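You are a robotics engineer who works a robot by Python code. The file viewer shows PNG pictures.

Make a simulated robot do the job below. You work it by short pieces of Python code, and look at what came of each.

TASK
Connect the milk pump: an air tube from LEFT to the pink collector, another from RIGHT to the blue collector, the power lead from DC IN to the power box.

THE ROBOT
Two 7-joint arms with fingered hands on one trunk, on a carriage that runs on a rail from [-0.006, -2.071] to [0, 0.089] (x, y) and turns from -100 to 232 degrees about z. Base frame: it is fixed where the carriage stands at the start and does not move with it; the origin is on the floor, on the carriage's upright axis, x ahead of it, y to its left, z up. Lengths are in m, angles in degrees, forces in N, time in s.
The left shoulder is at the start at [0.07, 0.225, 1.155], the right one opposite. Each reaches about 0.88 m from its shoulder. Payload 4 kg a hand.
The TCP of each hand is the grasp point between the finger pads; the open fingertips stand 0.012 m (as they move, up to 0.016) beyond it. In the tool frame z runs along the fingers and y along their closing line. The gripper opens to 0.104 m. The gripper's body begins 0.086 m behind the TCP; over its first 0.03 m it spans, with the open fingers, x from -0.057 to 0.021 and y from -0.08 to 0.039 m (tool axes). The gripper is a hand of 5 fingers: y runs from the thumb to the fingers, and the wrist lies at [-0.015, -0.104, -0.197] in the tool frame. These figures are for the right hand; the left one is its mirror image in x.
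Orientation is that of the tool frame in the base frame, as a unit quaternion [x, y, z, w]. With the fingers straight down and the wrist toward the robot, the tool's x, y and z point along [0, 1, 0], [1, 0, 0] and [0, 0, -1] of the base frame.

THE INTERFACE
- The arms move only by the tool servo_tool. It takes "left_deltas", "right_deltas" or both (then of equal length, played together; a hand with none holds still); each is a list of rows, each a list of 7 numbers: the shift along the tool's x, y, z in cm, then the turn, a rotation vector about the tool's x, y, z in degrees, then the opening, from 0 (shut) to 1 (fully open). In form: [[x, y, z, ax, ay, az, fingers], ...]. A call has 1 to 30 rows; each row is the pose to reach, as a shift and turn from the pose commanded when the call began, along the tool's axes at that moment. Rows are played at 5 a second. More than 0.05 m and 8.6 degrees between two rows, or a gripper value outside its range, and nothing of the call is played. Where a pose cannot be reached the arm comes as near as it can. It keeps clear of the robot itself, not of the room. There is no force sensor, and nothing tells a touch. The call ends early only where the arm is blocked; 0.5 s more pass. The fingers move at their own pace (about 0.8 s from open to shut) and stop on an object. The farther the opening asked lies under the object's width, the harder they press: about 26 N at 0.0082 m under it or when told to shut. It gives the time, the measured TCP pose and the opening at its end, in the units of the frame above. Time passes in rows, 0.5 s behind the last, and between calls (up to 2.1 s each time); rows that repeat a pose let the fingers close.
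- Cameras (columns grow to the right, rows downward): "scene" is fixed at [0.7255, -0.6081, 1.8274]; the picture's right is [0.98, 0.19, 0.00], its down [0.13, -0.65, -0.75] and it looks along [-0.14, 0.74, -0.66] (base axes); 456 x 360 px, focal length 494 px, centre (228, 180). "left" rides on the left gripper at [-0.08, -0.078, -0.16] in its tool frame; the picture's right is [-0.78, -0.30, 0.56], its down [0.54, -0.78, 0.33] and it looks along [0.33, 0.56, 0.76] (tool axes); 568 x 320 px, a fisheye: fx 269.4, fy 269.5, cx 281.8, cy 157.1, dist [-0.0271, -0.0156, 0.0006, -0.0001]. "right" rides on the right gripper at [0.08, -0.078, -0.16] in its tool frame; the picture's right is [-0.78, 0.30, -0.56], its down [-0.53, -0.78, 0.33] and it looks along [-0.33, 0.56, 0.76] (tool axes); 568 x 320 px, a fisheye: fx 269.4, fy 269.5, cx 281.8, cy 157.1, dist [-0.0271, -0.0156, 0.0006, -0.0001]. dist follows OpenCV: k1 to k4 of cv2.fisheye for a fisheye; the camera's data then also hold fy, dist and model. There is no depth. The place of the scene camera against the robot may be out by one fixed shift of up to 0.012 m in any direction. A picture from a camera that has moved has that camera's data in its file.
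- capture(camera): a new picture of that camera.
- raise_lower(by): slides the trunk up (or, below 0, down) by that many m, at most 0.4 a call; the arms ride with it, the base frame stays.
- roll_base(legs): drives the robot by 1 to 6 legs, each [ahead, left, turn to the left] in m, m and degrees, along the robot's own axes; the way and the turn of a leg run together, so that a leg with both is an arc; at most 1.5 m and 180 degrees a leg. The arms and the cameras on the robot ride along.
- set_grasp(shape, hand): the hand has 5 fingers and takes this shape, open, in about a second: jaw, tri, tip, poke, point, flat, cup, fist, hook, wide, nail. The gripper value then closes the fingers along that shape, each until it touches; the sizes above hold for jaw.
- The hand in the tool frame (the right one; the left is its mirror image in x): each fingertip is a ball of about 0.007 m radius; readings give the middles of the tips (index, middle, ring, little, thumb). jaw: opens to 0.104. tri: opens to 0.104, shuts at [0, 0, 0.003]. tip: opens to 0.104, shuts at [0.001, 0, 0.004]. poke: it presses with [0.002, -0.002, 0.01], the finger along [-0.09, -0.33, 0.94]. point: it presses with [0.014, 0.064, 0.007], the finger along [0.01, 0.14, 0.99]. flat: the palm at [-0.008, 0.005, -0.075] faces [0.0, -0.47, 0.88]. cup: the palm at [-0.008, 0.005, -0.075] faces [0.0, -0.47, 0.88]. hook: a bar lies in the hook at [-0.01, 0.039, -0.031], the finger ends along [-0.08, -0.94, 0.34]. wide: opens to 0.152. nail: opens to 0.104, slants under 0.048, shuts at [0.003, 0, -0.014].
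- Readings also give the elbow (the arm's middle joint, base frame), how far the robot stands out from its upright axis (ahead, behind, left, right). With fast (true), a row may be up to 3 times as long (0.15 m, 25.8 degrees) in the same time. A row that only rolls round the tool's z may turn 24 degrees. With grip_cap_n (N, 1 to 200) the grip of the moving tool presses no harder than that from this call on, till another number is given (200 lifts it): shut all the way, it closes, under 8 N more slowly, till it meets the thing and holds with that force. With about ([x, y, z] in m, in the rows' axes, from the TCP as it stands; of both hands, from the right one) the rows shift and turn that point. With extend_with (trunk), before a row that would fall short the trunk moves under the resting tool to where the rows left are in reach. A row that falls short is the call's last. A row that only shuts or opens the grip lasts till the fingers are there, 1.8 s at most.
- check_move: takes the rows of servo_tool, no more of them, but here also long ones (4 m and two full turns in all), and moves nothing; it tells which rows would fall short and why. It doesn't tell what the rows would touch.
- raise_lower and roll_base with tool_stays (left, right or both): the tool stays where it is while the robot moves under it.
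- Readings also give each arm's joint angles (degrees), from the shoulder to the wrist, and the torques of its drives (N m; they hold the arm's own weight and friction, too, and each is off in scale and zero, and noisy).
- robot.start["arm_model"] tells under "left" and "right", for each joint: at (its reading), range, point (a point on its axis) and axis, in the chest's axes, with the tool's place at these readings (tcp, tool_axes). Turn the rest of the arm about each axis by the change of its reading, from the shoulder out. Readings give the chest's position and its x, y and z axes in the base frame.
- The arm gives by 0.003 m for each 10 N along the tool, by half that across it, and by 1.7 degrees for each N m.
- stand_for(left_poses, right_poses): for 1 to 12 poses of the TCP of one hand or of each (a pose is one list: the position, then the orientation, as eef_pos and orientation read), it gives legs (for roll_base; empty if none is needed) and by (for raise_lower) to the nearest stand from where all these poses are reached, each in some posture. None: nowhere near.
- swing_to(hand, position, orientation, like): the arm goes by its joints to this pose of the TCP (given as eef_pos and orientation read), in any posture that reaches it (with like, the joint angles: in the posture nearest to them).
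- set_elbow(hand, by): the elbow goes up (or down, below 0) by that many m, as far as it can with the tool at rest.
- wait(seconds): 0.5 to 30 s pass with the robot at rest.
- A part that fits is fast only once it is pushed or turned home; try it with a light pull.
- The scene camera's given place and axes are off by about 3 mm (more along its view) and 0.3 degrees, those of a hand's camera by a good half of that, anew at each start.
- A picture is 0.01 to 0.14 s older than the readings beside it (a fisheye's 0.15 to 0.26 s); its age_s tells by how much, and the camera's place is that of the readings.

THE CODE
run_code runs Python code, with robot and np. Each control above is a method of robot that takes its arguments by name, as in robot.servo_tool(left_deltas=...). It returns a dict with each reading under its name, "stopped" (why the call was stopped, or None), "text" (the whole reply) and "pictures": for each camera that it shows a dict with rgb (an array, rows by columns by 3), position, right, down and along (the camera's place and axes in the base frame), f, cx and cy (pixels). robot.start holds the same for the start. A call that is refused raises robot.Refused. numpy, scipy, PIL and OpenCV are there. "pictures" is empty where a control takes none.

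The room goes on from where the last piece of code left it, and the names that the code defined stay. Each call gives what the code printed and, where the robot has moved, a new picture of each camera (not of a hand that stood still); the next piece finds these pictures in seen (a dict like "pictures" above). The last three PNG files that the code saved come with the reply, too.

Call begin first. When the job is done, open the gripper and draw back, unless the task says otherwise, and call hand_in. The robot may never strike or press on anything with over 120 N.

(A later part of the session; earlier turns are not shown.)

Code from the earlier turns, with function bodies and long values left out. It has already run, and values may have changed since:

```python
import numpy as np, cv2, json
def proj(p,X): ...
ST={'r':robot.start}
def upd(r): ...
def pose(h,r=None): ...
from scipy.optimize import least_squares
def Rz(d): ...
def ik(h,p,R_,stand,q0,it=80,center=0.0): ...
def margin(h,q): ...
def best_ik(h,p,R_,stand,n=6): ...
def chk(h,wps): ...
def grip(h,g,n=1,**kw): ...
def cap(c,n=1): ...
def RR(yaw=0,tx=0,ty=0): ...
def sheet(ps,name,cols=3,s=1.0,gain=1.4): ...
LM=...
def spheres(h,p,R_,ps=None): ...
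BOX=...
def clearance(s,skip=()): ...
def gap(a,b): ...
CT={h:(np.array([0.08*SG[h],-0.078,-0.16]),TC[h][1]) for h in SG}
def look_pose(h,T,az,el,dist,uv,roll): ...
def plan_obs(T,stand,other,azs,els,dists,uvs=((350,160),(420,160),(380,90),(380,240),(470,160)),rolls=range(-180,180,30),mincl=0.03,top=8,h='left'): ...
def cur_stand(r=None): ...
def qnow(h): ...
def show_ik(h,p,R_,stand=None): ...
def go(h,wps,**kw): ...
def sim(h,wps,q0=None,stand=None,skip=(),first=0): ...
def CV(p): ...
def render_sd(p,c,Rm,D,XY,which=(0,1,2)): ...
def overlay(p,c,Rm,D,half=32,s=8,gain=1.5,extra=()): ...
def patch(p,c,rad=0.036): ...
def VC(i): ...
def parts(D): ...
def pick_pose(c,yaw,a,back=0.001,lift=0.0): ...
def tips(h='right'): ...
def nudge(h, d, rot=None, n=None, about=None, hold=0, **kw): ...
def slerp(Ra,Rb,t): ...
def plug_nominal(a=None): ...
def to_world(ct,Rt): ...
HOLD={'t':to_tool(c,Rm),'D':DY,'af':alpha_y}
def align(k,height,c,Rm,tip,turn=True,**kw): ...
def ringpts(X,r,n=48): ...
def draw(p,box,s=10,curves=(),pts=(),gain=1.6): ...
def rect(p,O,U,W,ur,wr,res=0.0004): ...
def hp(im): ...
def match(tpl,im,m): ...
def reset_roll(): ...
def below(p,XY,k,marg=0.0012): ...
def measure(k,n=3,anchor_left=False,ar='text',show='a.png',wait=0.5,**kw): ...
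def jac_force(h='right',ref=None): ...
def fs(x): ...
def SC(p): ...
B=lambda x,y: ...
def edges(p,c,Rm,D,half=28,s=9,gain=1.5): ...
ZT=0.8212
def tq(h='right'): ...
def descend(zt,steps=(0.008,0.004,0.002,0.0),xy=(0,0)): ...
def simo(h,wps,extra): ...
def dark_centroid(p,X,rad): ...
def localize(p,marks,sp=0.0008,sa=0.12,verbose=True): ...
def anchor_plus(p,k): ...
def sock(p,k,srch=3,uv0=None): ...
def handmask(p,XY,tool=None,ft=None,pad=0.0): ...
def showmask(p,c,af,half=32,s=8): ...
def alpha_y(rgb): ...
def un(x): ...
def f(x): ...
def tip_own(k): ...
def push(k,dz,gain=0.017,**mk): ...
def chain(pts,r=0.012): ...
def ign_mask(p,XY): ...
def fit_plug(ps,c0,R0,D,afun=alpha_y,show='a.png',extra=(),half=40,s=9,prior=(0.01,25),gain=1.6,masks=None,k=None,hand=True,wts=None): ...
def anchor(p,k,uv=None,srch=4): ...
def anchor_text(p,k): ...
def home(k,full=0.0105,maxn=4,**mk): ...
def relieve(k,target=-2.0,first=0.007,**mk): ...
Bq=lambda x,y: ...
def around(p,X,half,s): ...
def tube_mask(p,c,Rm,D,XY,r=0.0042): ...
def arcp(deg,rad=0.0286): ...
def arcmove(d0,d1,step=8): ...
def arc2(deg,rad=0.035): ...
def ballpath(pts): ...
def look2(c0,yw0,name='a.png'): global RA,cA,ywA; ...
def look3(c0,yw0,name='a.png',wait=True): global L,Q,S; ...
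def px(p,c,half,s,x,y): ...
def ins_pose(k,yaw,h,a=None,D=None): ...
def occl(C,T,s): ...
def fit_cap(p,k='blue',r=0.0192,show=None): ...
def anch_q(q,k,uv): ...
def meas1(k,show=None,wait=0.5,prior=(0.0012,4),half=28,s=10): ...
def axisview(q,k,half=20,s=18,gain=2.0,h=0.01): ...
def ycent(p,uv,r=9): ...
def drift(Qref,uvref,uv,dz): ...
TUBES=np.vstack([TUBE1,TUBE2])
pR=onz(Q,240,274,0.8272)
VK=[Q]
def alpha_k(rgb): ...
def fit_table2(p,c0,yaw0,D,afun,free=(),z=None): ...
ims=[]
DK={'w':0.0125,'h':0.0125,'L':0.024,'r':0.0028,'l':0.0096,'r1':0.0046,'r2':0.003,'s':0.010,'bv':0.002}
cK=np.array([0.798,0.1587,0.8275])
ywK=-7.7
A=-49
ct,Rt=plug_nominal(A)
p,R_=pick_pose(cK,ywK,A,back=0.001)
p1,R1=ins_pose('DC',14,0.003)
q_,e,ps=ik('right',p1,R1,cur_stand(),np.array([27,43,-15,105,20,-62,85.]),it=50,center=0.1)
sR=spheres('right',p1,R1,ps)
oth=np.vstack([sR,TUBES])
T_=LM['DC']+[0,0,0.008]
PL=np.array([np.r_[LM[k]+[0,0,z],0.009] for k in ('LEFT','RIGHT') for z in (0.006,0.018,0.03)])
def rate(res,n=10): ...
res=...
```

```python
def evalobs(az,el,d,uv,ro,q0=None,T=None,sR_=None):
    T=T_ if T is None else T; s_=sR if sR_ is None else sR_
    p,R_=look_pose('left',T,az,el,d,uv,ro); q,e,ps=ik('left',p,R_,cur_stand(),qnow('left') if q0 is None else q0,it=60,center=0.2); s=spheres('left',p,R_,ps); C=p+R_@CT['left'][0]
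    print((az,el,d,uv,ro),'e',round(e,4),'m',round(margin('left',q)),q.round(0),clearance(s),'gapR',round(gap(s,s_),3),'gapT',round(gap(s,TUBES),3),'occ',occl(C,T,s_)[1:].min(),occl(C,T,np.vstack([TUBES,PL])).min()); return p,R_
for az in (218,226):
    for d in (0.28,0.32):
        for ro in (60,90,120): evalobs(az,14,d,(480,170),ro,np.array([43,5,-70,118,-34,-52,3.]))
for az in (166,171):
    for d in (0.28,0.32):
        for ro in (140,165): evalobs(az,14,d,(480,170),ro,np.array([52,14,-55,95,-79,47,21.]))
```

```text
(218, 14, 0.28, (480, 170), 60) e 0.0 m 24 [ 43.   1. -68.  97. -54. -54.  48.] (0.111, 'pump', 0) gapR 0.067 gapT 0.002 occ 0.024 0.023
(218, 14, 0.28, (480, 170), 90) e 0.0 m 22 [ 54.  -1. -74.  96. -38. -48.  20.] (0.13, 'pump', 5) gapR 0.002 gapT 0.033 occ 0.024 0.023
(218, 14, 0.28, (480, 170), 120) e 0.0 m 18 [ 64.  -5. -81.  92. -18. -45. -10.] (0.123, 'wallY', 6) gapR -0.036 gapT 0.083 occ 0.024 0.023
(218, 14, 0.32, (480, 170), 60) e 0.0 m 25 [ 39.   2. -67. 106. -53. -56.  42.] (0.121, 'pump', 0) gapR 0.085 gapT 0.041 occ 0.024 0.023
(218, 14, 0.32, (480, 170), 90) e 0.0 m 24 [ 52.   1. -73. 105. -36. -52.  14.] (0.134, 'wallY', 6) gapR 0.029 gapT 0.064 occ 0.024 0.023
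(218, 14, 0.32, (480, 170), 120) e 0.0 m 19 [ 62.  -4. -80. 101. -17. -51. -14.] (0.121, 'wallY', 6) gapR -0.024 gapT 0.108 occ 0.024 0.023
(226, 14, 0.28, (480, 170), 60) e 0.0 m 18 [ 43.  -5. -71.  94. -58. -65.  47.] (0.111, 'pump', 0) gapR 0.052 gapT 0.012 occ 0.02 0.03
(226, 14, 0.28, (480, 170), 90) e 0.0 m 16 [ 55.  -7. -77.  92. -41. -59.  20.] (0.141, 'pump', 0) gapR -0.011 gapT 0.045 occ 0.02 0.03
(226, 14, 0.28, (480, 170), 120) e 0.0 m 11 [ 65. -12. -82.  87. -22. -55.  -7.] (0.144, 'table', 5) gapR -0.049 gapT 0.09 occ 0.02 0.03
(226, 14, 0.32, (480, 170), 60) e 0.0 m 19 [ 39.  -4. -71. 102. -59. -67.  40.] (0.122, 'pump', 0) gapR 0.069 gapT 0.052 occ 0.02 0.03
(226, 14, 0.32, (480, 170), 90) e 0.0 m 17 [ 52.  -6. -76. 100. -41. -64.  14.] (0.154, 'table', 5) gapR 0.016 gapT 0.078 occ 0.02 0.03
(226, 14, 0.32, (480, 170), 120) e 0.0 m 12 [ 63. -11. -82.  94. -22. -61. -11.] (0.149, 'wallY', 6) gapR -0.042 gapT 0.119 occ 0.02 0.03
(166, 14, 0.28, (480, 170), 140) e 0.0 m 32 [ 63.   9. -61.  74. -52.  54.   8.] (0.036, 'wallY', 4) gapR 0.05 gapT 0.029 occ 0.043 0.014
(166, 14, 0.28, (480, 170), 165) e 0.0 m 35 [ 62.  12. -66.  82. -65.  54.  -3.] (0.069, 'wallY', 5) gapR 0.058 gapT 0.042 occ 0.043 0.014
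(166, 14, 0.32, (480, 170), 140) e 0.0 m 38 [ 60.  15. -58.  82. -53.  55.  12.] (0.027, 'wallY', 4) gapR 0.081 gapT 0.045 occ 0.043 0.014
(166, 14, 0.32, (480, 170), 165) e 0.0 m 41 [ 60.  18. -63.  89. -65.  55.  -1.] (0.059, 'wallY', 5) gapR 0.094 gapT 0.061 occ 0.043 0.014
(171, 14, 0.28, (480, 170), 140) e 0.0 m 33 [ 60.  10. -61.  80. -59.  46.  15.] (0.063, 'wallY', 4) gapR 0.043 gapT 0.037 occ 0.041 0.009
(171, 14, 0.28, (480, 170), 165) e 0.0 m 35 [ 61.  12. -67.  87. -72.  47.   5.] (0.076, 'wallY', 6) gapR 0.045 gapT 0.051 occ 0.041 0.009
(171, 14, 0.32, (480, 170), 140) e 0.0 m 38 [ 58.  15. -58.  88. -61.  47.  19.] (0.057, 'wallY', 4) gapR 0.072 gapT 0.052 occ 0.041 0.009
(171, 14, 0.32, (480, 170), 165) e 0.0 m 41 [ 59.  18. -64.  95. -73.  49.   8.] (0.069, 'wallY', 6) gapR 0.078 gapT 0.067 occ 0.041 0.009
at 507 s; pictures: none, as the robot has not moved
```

```python
OB=look_pose('left',T_,224,14,0.32,(480,170),68); OC=look_pose('left',T_,167,14,0.31,(480,170),160)
pl0,Rl0=pose('left'); wl=[(pl0+[-0.08,-0.03,0.0],Rl0),OB]
sim('left',wl); simo('left',wl,TUBES)
p1,R1=ins_pose('DC',14,0.012); p0,R0=pose('right')
wr=[(np.array([0.78,0.2,0.97]),RR(45,-5)),(p1+[0.04,-0.10,0.04],R1),(p1,R1)]
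sim('right',wr,first=1); simo('right',wr,TUBES); print(chk('left',wl)[:100],chk('right',wr)[:100])
```

```text
sim: clear (0.033, 'wallY', 6) gap 0.22 margin 22 err 0.0 q [ 47.  -1. -75. 103. -51. -67.  37.]
  gap to tubes 0.052
sim: clear (0.015, 'pump', 0) gap -0.01 margin 28 err 0.0 q [ 24.  34. -11. 107.  21. -66.  83.]
  gap to tubes 0.031
every row is in reach
left fingertips at the last pose, as now bent (base frame): [[0.432, 0.426, 1. every row is in reach
right fingertips at the last pose, as now bent (base frame): [[0.594, 0.476, 0
at 507 s; pictures: scene
```

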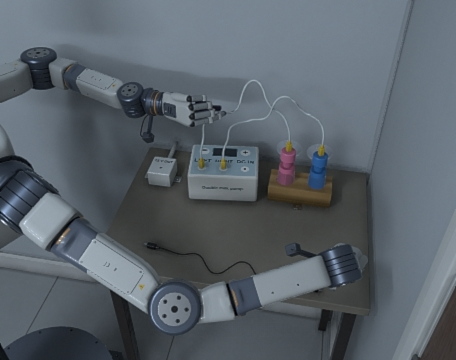

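```python
r=upd(robot.set_elbow(hand='left',by=-0.10)); print(r['left_elbow'],r['left_joint angles'])
sim('left',wl); go('left',wl)
grip('right',0.13)
sim('right',wr,first=1); go('right',wr)
upd(robot.wait(seconds=0.5)); L=CV(cap('left',5)); Q=CV(cap('right',4))
c,Rm=to_world(*HOLD['t'])
sheet([overlay(L,c,Rm,DK,half=90,s=4.5,extra=[LM['DC']]),overlay(Q,c,Rm,DK,half=90,s=4.5,extra=[LM['DC']])],'a.png',2,gain=1)
```

```text
[-0.0071, 0.4951, 1.0531] [68.4, 4.5, -68.7, 90.0, 31.7, -17.9, -46.0]
sim: clear (0.075, 'wallY', 6) gap 0.22 margin 2 err 0.0018 q [ 12. -21. -47. 103. -63. -31.   7.]
left at [0.4198 0.4248 1.0731] err mm [0.2767 0.1628 0.4558] deg 0.23 q [47.5, -1.4, -75.8, 103.3, -51.0, -67.9, 36.8] elbow [-0.0075, 0.4174, 0.9472]
   clear (0.133, 'pump', 0) 0.22
sim: clear (0.015, 'pump', 0) gap 0.06 margin 28 err 0.0 q [ 24.  34. -11. 107.  21. -66.  84.]
right at [0.5736 0.4677 0.9532] err mm [-1.6685 -0.2748 -0.5163] deg 0.31 q [22.7, 26.6, -4.6, 107.5, 19.0, -68.8, 75.7] elbow [0.4298, 0.0319, 0.8991]
   clear (0.015, 'pump', 1) 0.059
at 521 s; pictures: scene, right, left, a.png
```

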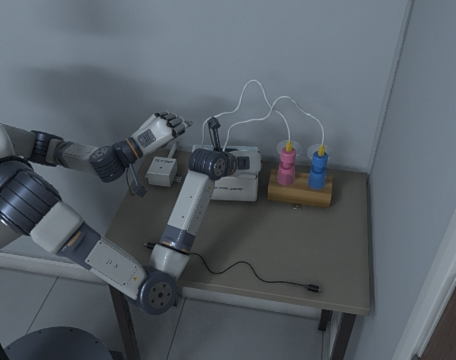

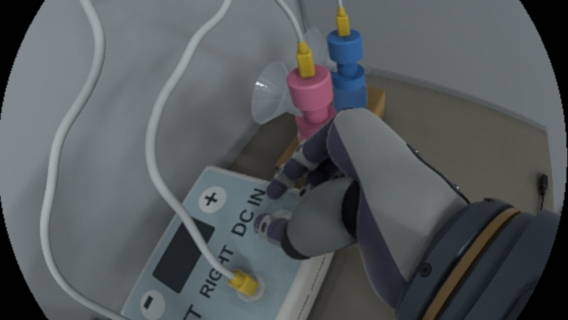

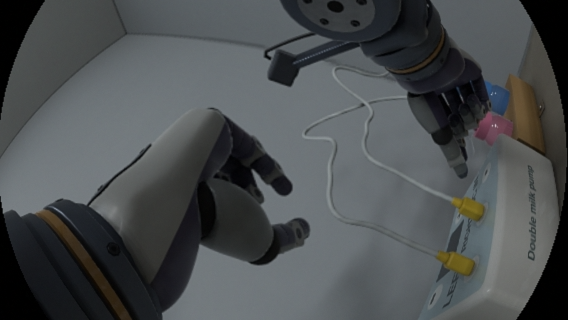

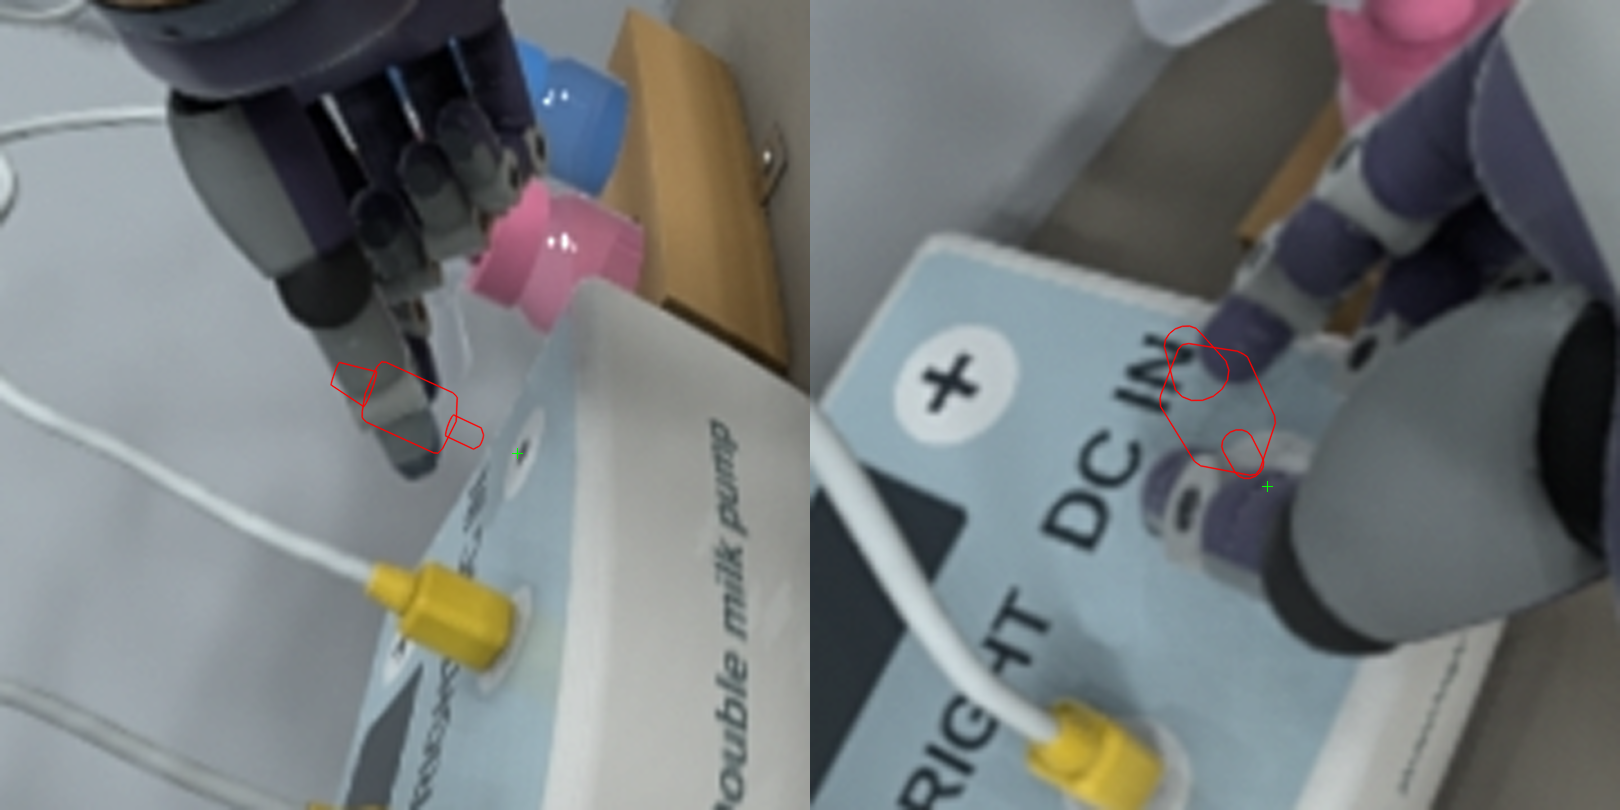

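```python
r=upd(robot.set_elbow(hand='right',by=0.06)); print(r['right_elbow'],r['right_joint angles'])
OM=look_pose('left',T_,195,20,0.37,(480,170),112)
sim('left',[OM,OC]); simo('left',[OM,OC],TUBES); print(chk('left',[OM,OC])[:200])
```

```text
[0.4931, -0.0109, 0.9543] [27.0, 42.8, -20.6, 107.5, 23.3, -62.2, 93.9]
sim: clear (0.027, 'wallY', 6) gap 0.056 margin 24 err 0.0 q [ 79.  20. -89.  88. -33.  39. -15.]
  gap to tubes 0.055
every row is in reach
left fingertips at the last pose, as now bent (base frame): [[0.412, 0.381, 1.024], [0.364, 0.405, 1.039], [0.353, 0.401, 1.054], [0.344, 0.398, 1.063], [0.416, 0.41, 1.044]]
at 522 s; pictures: scene
```

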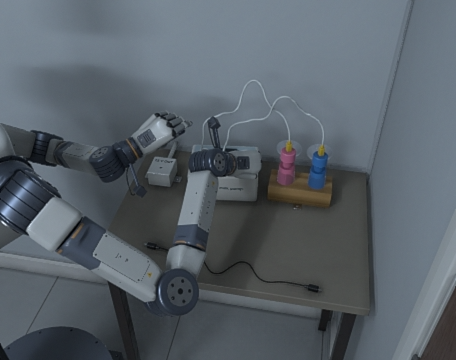

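```python
def safe_left(wps):
    for w in wps:
        cl,gp=sim('left',[w])
        if cl<0.04 and ST['r']['left_elbow'][2]>0.93:
            r=upd(robot.set_elbow(hand='left',by=-0.06)); print('elbow',r['left_elbow']); cl,gp=sim('left',[w])
        assert cl>0.02 and gp>0.02
        go('left',[w])
safe_left([OM,OC])
upd(robot.wait(seconds=0.5)); L=CV(cap('left',5))
c,Rm=to_world(*HOLD['t'])
im=overlay(L,c,Rm,DK,half=100,s=5,extra=[LM['DC']]+[LM['DC']+[0,-y,0] for y in (0.02,0.04,0.06,0.08)]+[LM['DC']+[0,-y,0.0216] for y in (0,0.02,0.04,0.06,0.08)])
sheet([im],'a.png',1,gain=1)
```

```text
sim: clear (0.028, 'wallY', 6) gap 0.056 margin 24 err 0.0 q [ 85.  22. -89. 111.  -6. -21.  13.]
elbow [-0.011, 0.3408, 0.8916]
sim: clear (0.031, 'wallY', 6) gap 0.056 margin 19 err 0.0 q [ 80.  21. -84. 111.   5. -21.  -1.]
left at [0.4181 0.4073 1.1244] err mm [-0.7819  0.1115 -0.0485] deg 0.39 q [81.1, 21.9, -85.7, 111.5, 0.5, -21.2, 4.3] elbow [-0.0943, 0.543, 1.1236]
   clear (0.03, 'wallY', 6) 0.058
sim: clear (0.028, 'wallY', 6) gap 0.058 margin 34 err 0.0 q [ 82.  20. -93.  87. -25.  38. -20.]
elbow [-0.0892, 0.5288, 1.0608]
sim: clear (0.026, 'wallY', 6) gap 0.058 margin 34 err 0.0 q [  93.   18. -109.   87.    1.   35.  -39.]
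left at [0.4097 0.3951 1.0337] err mm [-0.8766 -0.506  -0.6367] deg 0.54 q [96.4, 17.3, -112.6, 87.5, 7.7, 36.0, -43.2] elbow [-0.0674, 0.5388, 1.197]
   clear (0.034, 'wallY', 6) 0.081
at 531 s; pictures: scene, left, a.png
```

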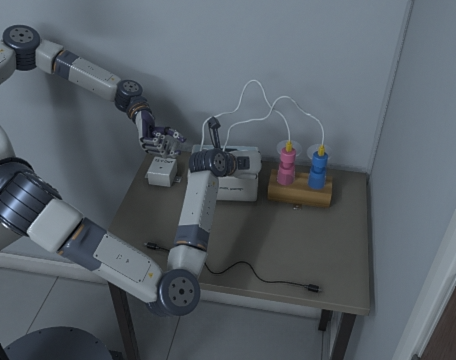

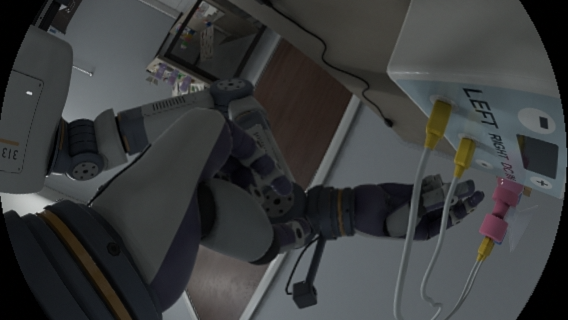

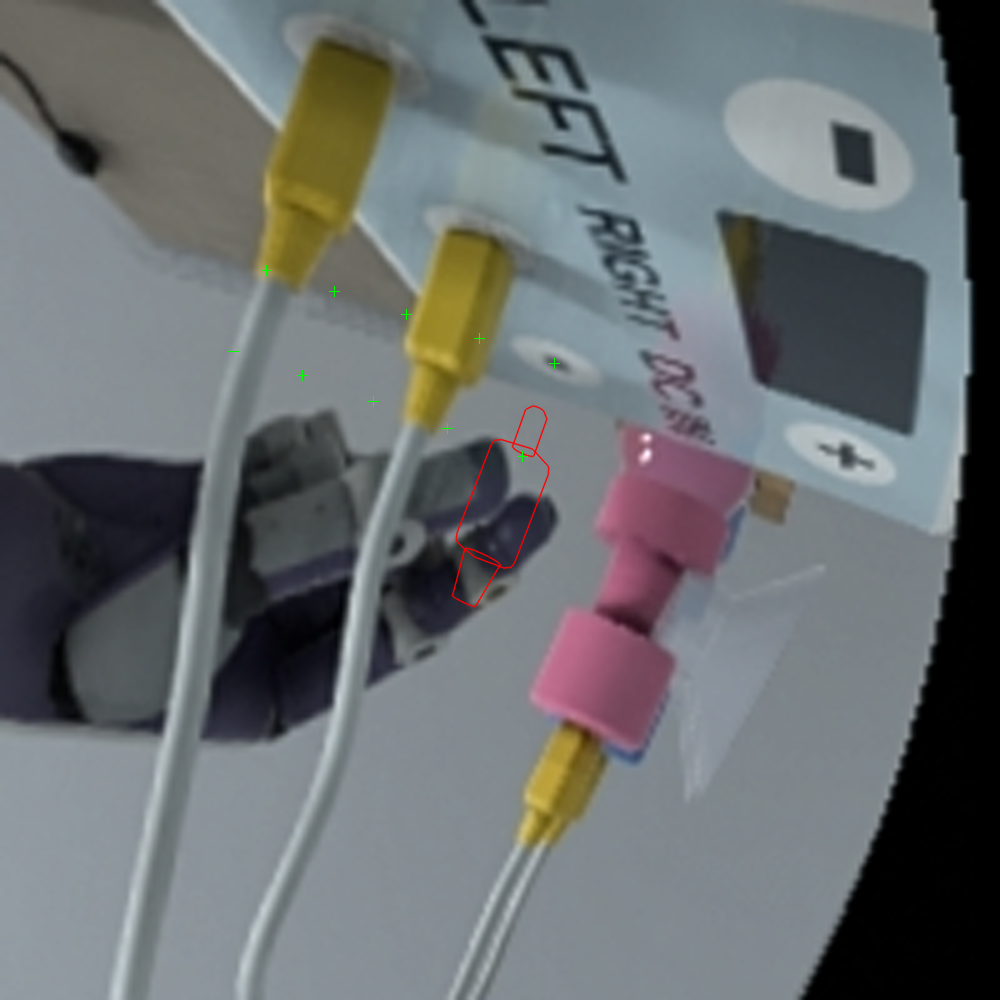

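```python
p,R_=pick_pose(cK,ywK,A,back=0.0005)
wr=[(p1+[0.04,-0.10,0.04],R1),(np.array([0.72,0.24,0.98]),slerp(R1,R_,0.6)),(p+[0,0,0.05],R_),(p+[0,0,0.022],R_)]
sim('right',wr+[(p,R_)],first=1); simo('right',wr,TUBES)
go('right',wr[:2]); grip('right',0.30); go('right',wr[2:])
upd(robot.wait(seconds=0.5)); Q=CV(cap('right',5)); S=SC(cap('scene',4))
c,Rm,_,yw=fit_table2(Q,cK,ywK,DK,alpha_k); print(c,yw)
T=tips(); mid=(T[0]+T[4])/2; print('mid',mid,'tips',T[0],T[4])
sheet([overlay(Q,c,Rm,DK,half=70,s=5,gain=2.4,extra=[T[0],T[4],mid,np.r_[T[0][:2],0.8283],np.r_[T[4][:2],0.8283]]),overlay(S,c,Rm,DK,half=35,s=10,gain=2.0,extra=[T[0],T[4]])],'a.png',2,gain=1)
```

```text
sim: clear (0.022, 'table', 0) gap 0.096 margin 28 err 0.0 q [-20.  65.  13.  95.  41. -35. -24.]
  gap to tubes 0.04
right at [0.719  0.2382 0.9797] err mm [-1.  -1.8 -0.3] deg 0.17 q [-18.3, 78.3, 23.6, 107.7, 57.8, -51.5, 22.8] elbow [0.5208, -0.1807, 1.1046]
   clear (0.147, 'table', 0) 0.227
right at [0.7949 0.1576 0.8519] err mm [-0.134  -1.501  -1.3679] deg 0.23 q [-29.2, 73.7, 16.2, 97.2, 40.2, -31.7, -12.7] elbow [0.5007, -0.2019, 1.0798]
   clear (0.017, 'table', 0) 0.33
[0.7958 0.1591 0.8275] -6.416904344414464
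mid [0.7974 0.1573 0.8497] tips [0.8009 0.1802 0.8496] [0.794  0.1344 0.8499]
at 538 s; pictures: scene, right, a.png
```

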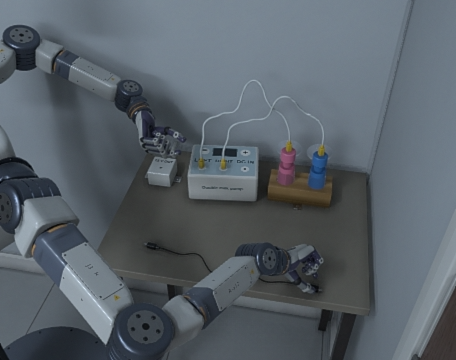

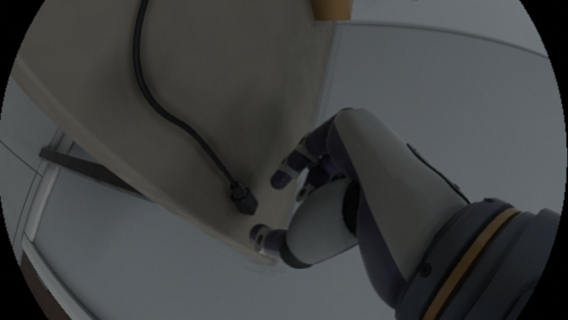

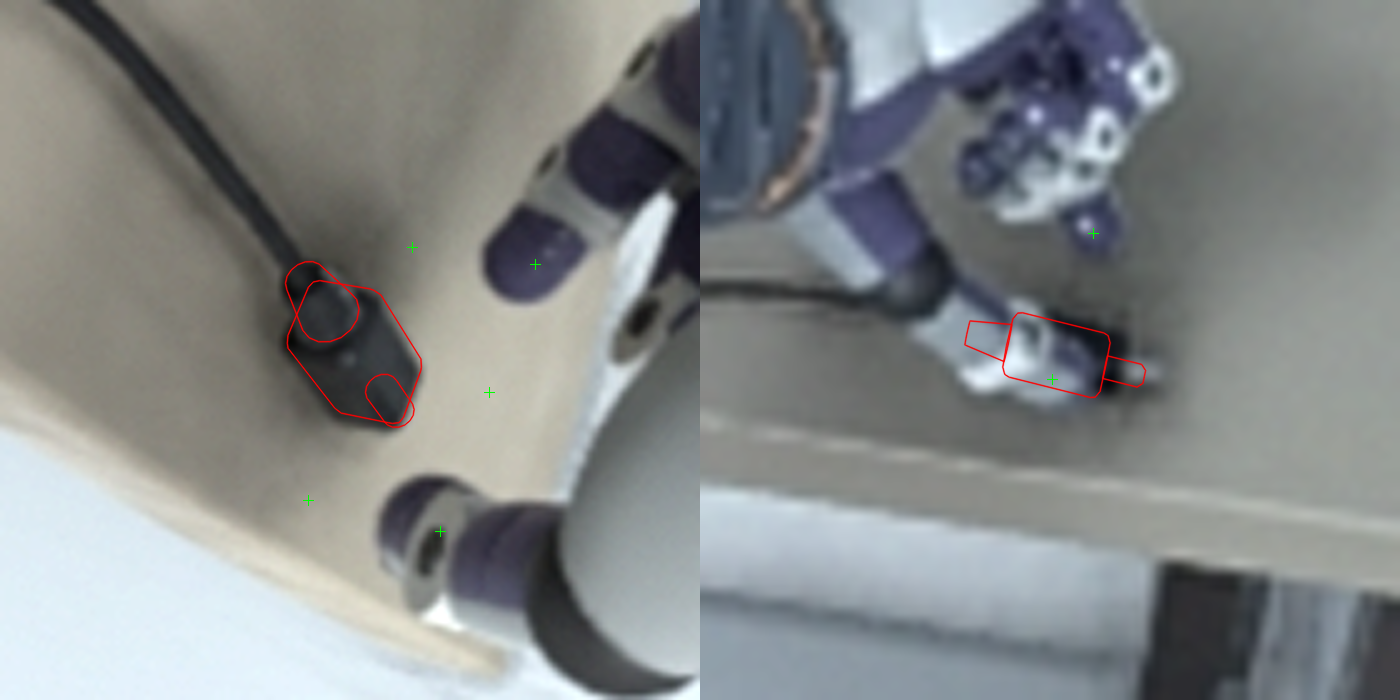

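```python
nudge('right',[0.0005,0.0013,-0.010]); 
z=pose('right')[0][2]; nudge('right',[0,0,0.8345-z]); ref=tq()
for i in range(7):
    nudge('right',[0,0,-0.0012]); F=jac_force(ref=ref); T=tips(); print(pose('right')[0],T[0][2].round(4),T[4][2].round(4),F)
    if F[2]>1.8: break
upd(robot.wait(seconds=0.5)); Q=CV(cap('right',5)); S=SC(cap('scene',4))
c=np.array([0.7985,0.1588,0.8275]); Rm=Rz(-7)
T=tips(); mid=(T[0]+T[4])/2; print('mid',mid,'tips',T[0],T[4])
sheet([overlay(Q,c,Rm,DK,half=50,s=7,gain=2.8,extra=[T[0],T[4],mid]),overlay(S,c,Rm,DK,half=25,s=14,gain=2.0,extra=[T[0],T[4]])],'a.png',2,gain=1)
```

```text
[0.7939 0.1601 0.8346] 0.8325 0.8328 [ 2.9  1.7 -2. ]
[0.7933 0.1595 0.8324] 0.8303 0.8305 [-1.4 -1.3  1.7]
[0.7956 0.1609 0.8311] 0.829 0.8293 [ 0.6 -0.8  0.8]
[0.7959 0.16   0.8312] 0.8291 0.8295 [-0.8 -0.4  2.6]
mid [0.7986 0.1596 0.8292] tips [0.8017 0.1823 0.829 ] [0.7954 0.137  0.8294]
at 543 s; pictures: scene, right, a.png
```

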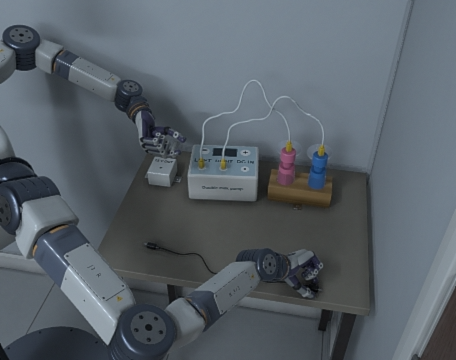

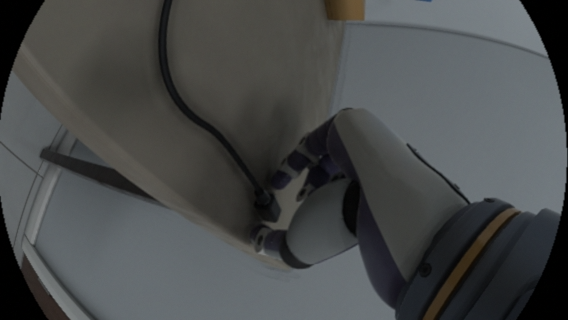

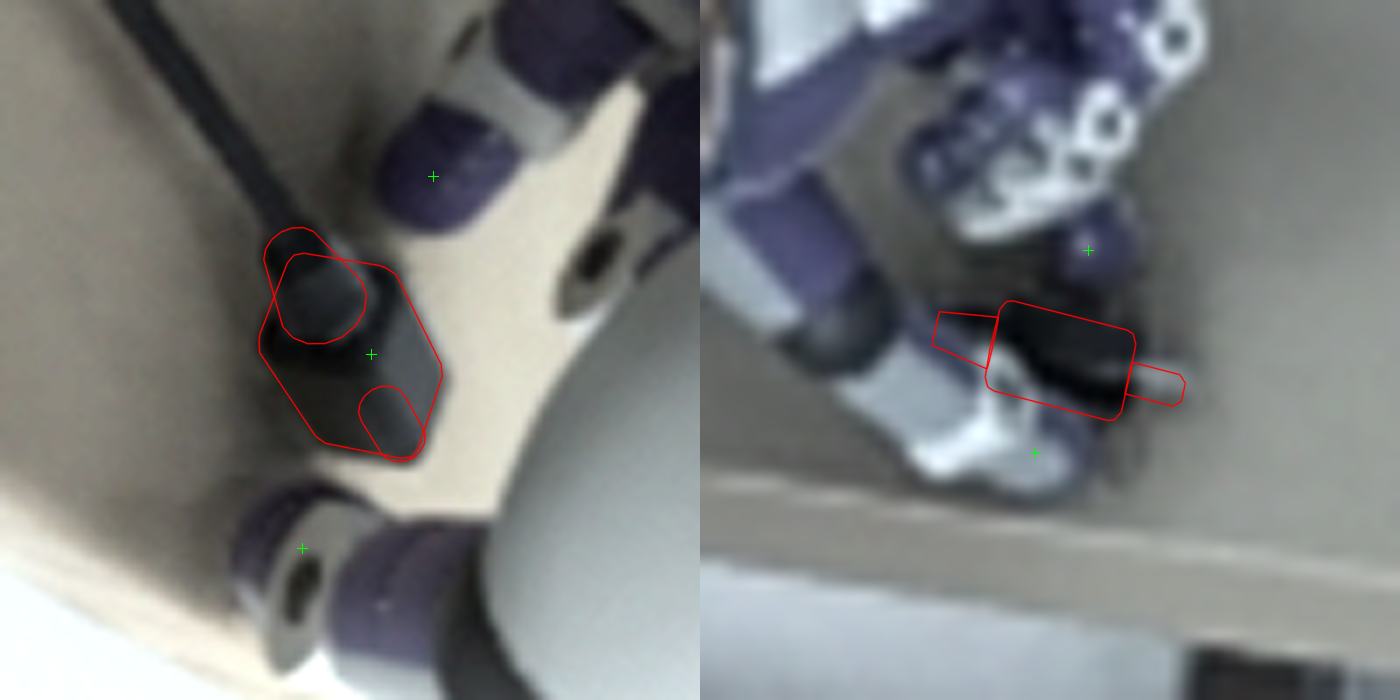

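```python
nudge('right',[-0.0008,0,-0.001]); F=jac_force(ref=ref); T=tips(); print(pose('right')[0],T[0][2].round(4),T[4][2].round(4),F)
grip('right',0.17); print(jac_force(ref=ref)); r=grip('right',0.0,2,grip_cap_n=20); print(r['right_width'],r['right_fingertips'][0],r['right_fingertips'][4],jac_force(ref=ref))
r=nudge('right',[-0.003,0.003,0.025]); print(r['right_width'],r['right_fingertips'][0],r['right_fingertips'][4])
upd(robot.wait(seconds=0.5)); Q=CV(cap('right',5)); S=SC(cap('scene',3))
c,Rm=to_world(*HOLD['t']); T=tips()
sheet([overlay(Q,c,Rm,DK,half=50,s=7,gain=2.8,extra=[T[0],T[4]]),overlay(S,c,Rm,DK,half=25,s=14,gain=2.0,extra=[T[0],T[4]])],'a.png',2,gain=1)
```

```text
[0.7949 0.1609 0.8315] 0.8294 0.8297 [3.  1.1 3. ]
[1.1 1.2 3.1]
0.0114 [0.0009, 0.0093, 0.0032] [0.0006, -0.0133, 0.002] [2.8 2.2 2. ]
0.0145 [0.0019, 0.0099, 0.0029] [-0.0003, -0.0143, 0.0017]
at 547 s; pictures: scene, right, a.png
```

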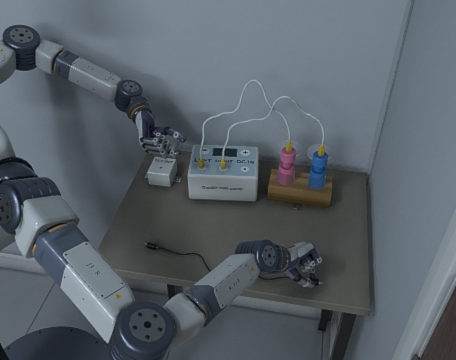

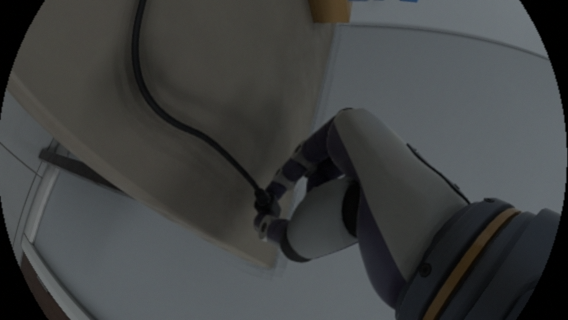

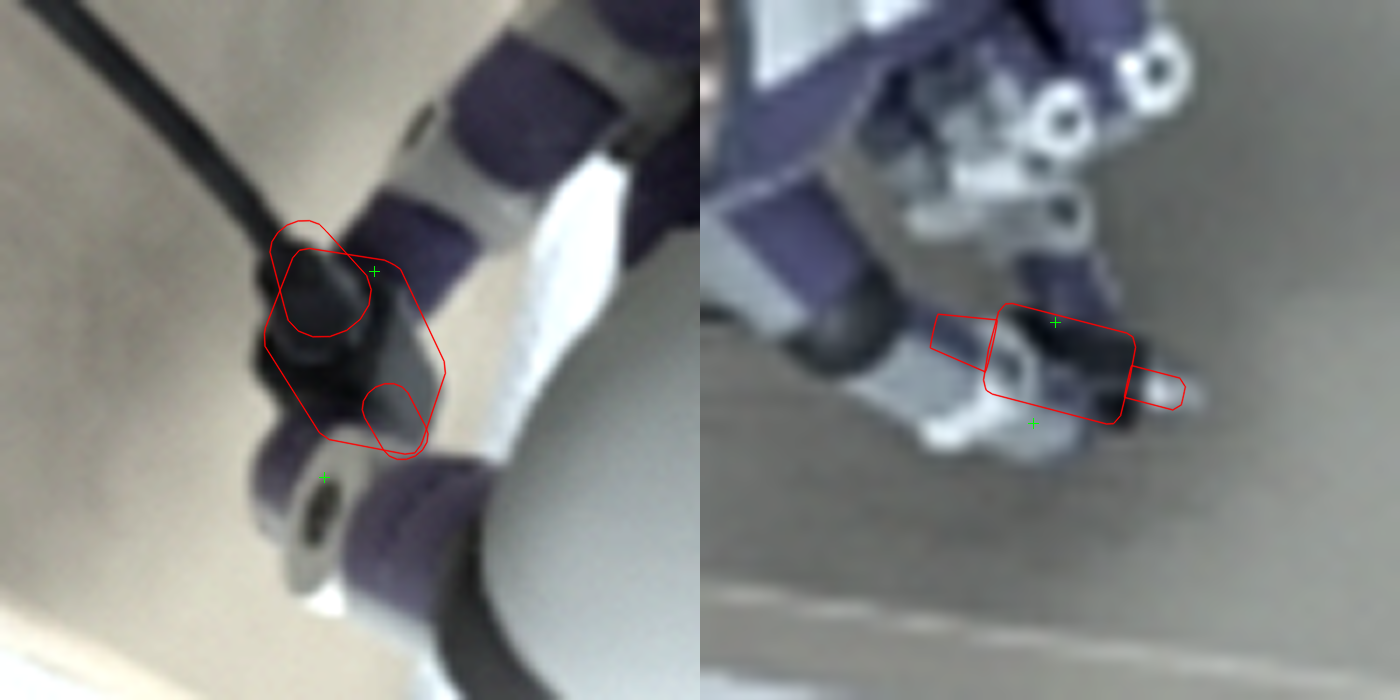

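```python
ct,Rt=plug_nominal(A); HOLD['t']=(ct+[0,-0.0021,0]+Rt[:,0]*0.001,Rt)
p1,R1=ins_pose('DC',14,0.010); p0,R0=pose('right')
wr=[(np.array([0.78,0.22,0.90]),R0),(np.array([0.70,0.32,0.97]),slerp(R0,R1,0.4)),(p1+[0.02,-0.06,0.03],R1)]
sim('right',wr+[(p1,R1)],first=1); simo('right',wr+[(p1,R1)],TUBES)
r=go('right',wr); print(r['right_width'],r['right_fingertips'][0],r['right_fingertips'][4])
upd(robot.wait(seconds=0.5)); Q=CV(cap('right',3)); S=SC(cap('scene',3)); L=CV(cap('left',3))
c,Rm=to_world(*HOLD['t'])
sheet([overlay(Q,c,Rm,DK,half=100,s=3),overlay(L,c,Rm,DK,half=100,s=3),overlay(S,c-[0.05,0.05,0.1],None,DK,half=100,s=3)],'a.png',3,gain=1)
```

```text
sim: clear (0.014, 'pump', 0) gap 0.085 margin 30 err 0.0 q [ 24.  31.  -8. 107.  21. -67.  80.]
  gap to tubes 0.034
right at [0.5981 0.4089 0.9855] err mm [-0.1765  0.1752  2.7837] deg 0.28 q [19.3, 32.4, 4.5, 113.7, 28.0, -74.0, 72.7] elbow [0.4464, -0.0063, 0.9038]
   clear (0.056, 'pump', 0) 0.137
0.0126 [0.0008, 0.0116, 0.0044] [0.0009, -0.013, 0.0021]
at 553 s; pictures: scene, right, a.png
```

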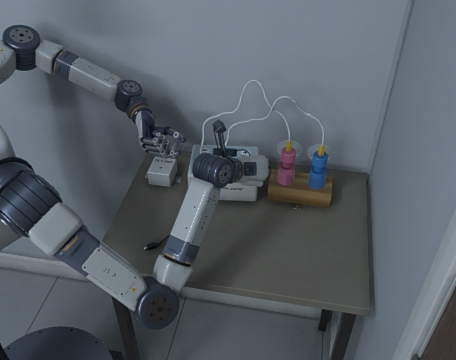

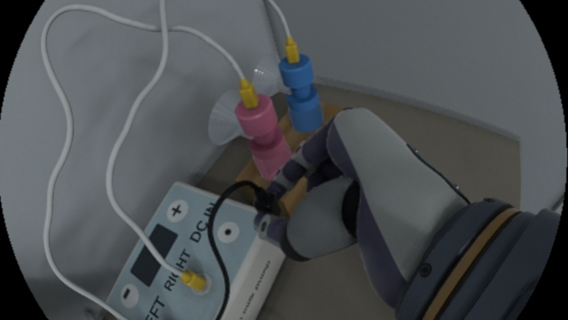

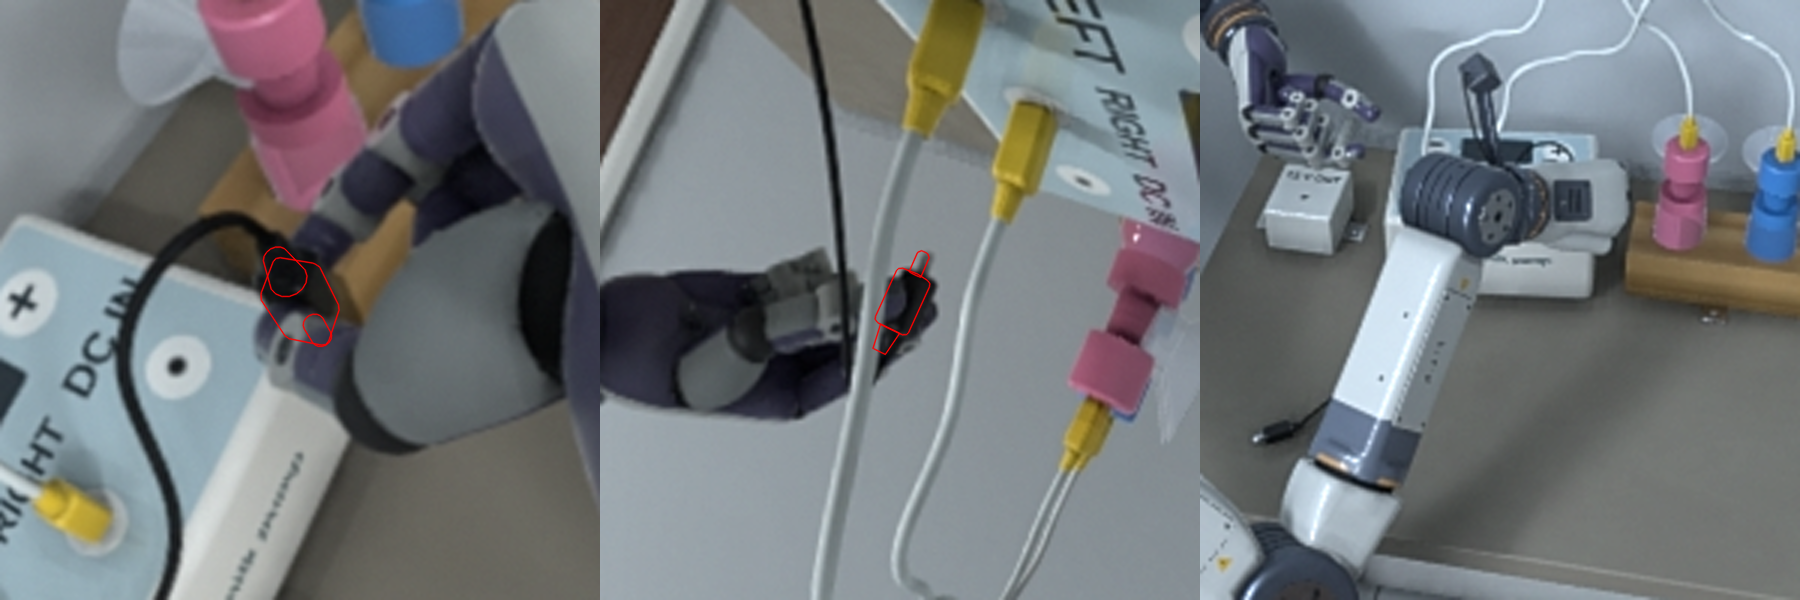

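```python
r=go('right',[(p1+[0,0,0.006],R1)]); nudge('right',[0,0,-0.010]); print(r['right_width'],r['right_fingertips'][0],r['right_fingertips'][4])
upd(robot.wait(seconds=0.5)); Q=CV(cap('right',4)); pC=cap('left',6)
def axisview(q,k,half=20,s=18,gain=2.0,h=0.01,plug=None,rr=0.0035):
    uv=proj(q,LM[k]+[0,0,h]); u0,v0=int(uv[0])-half,int(uv[1])-half
    im=np.pad(q['rgb'],((200,200),(200,200),(0,0)))[v0+200:v0+200+2*half,u0+200:u0+200+2*half].astype(np.float32)
    im=cv2.resize(im,None,fx=s,fy=s,interpolation=cv2.INTER_CUBIC)
    im=np.clip(255*(np.clip(im*gain,0,255)/255)**0.75,0,255).astype(np.uint8)
    T=lambda x:((np.atleast_2d(x)-[u0,v0]+0.5)*s-0.5)
    for z in np.arange(0,0.05,0.005):
        x=T(proj(q,LM[k]+[0,0,z]))[0]; cv2.circle(im,(int(round(x[0])),int(round(x[1]))),2,(255,0,0),-1)
    cv2.polylines(im,[(T(proj(q,ringpts(LM[k],rr,24)))*16).astype(np.int32)],True,(0,255,0),1,cv2.LINE_AA,4)
    if plug is not None:
        for pr in parts(DK):
            hl=cv2.convexHull(T(proj(q,pr@plug[1].T+plug[0])).astype(np.float32)); cv2.polylines(im,[(hl*16).astype(np.int32)],True,(255,255,0),1,cv2.LINE_AA,4)
    AV[id(q)]=(u0,v0,s); return im
AV={}
VC_=anchor(pC,'DC',srch=3)
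c,Rm=to_world(*HOLD['t'])
sheet([axisview(VC_,'DC',half=34,s=12,h=0.02,plug=(c,Rm)),overlay(Q,c,Rm,DK,half=68,s=6,gain=2.4,extra=[LM['DC']])],'a.png',2,gain=1)
```

```text
right at [0.5763 0.4681 0.9582] err mm [-1.9765 -0.6248 -0.5163] deg 0.18 q [23.8, 26.4, -4.1, 107.3, 19.3, -70.1, 75.2] elbow [0.4305, 0.0356, 0.8991]
   clear (0.02, 'pump', 1) 0.084
0.0126 [0.0008, 0.0116, 0.0044] [0.0009, -0.013, 0.0021]
  anchor left DC [483.81 164.58] shift mm [-0.29 -1.15 -0.09]
at 555 s; pictures: scene, right, a.png
```

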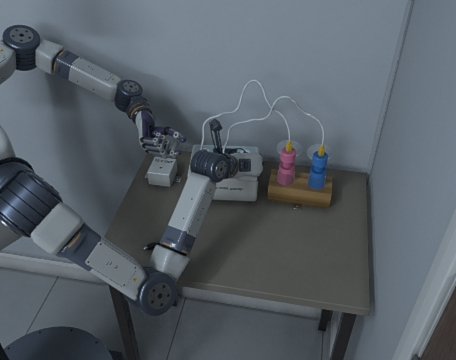

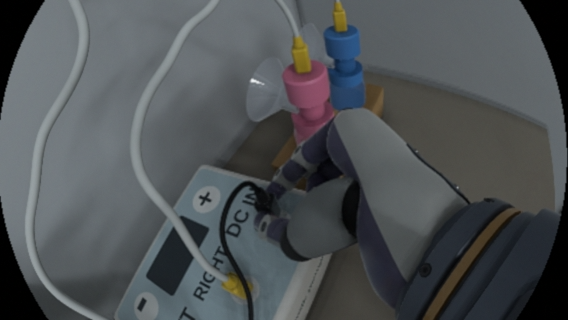

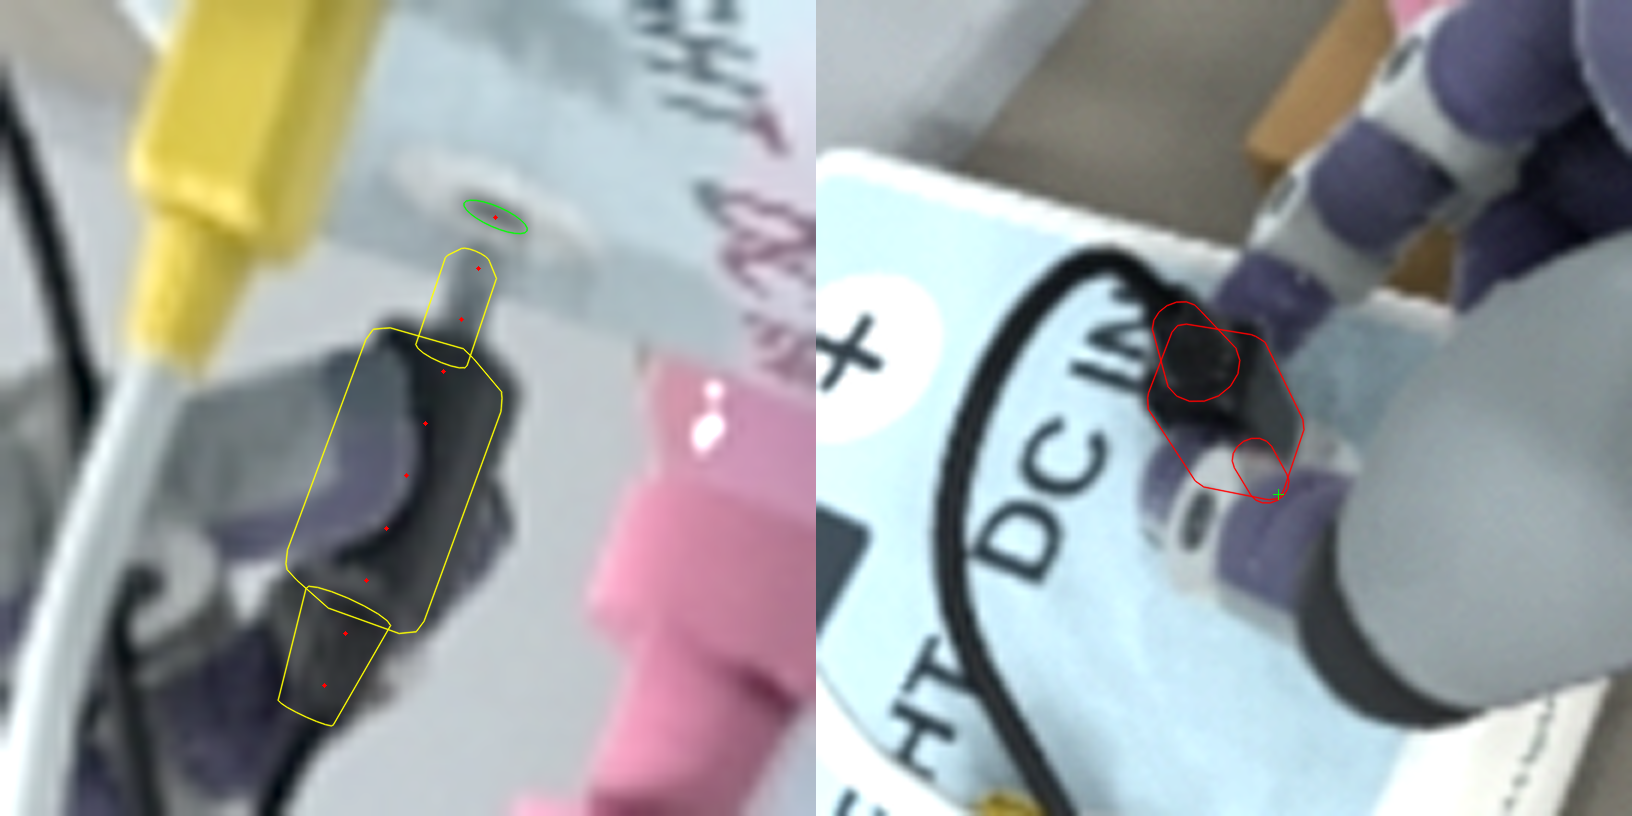

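```python
sim('left',[OM,OB]); go('left',[OM]); go('left',[OB])
upd(robot.wait(seconds=0.5)); pB=cap('left',6); print(ST['r']['right_width'],ST['r']['right_fingertips'][0],ST['r']['right_fingertips'][4])
VB=anchor(pB,'DC',srch=3)
sheet([axisview(VB,'DC',half=34,s=12,h=0.02,plug=(c,Rm)),axisview(VC_,'DC',half=34,s=12,h=0.02)],'a.png',2,gain=1)
sheet([axisview(VB,'DC',half=14,s=28,h=0.006,gain=1.6),axisview(VC_,'DC',half=14,s=28,h=0.006,gain=1.6)],'b.png',2,gain=1)
```

```text
sim: clear (0.026, 'wallY', 6) gap 0.06 margin 7 err 0.0001 q [ 19. -16. -52. 104. -62. -40.  14.]
left at [0.4193 0.4073 1.1243] err mm [ 0.4181  0.1115 -0.1485] deg 0.09 q [69.7, 19.6, -72.8, 111.0, 23.1, -23.5, -27.8] elbow [-0.0901, 0.5273, 1.0601]
   clear (0.046, 'wallY', 6) 0.061
left at [0.4186 0.4248 1.0728] err mm [-0.9233  0.1628  0.1558] deg 0.42 q [52.2, -0.5, -79.4, 103.7, -48.4, -72.1, 40.0] elbow [-0.0052, 0.4354, 0.9621]
   clear (0.133, 'pump', 0) 0.061
0.0123 [0.0009, 0.0101, 0.0044] [0.0009, -0.013, 0.0021]
  anchor left DC [481.53 171.06] shift mm [ 0.63 -2.11 -3.96]
at 562 s; pictures: scene, left, a.png, b.png
```

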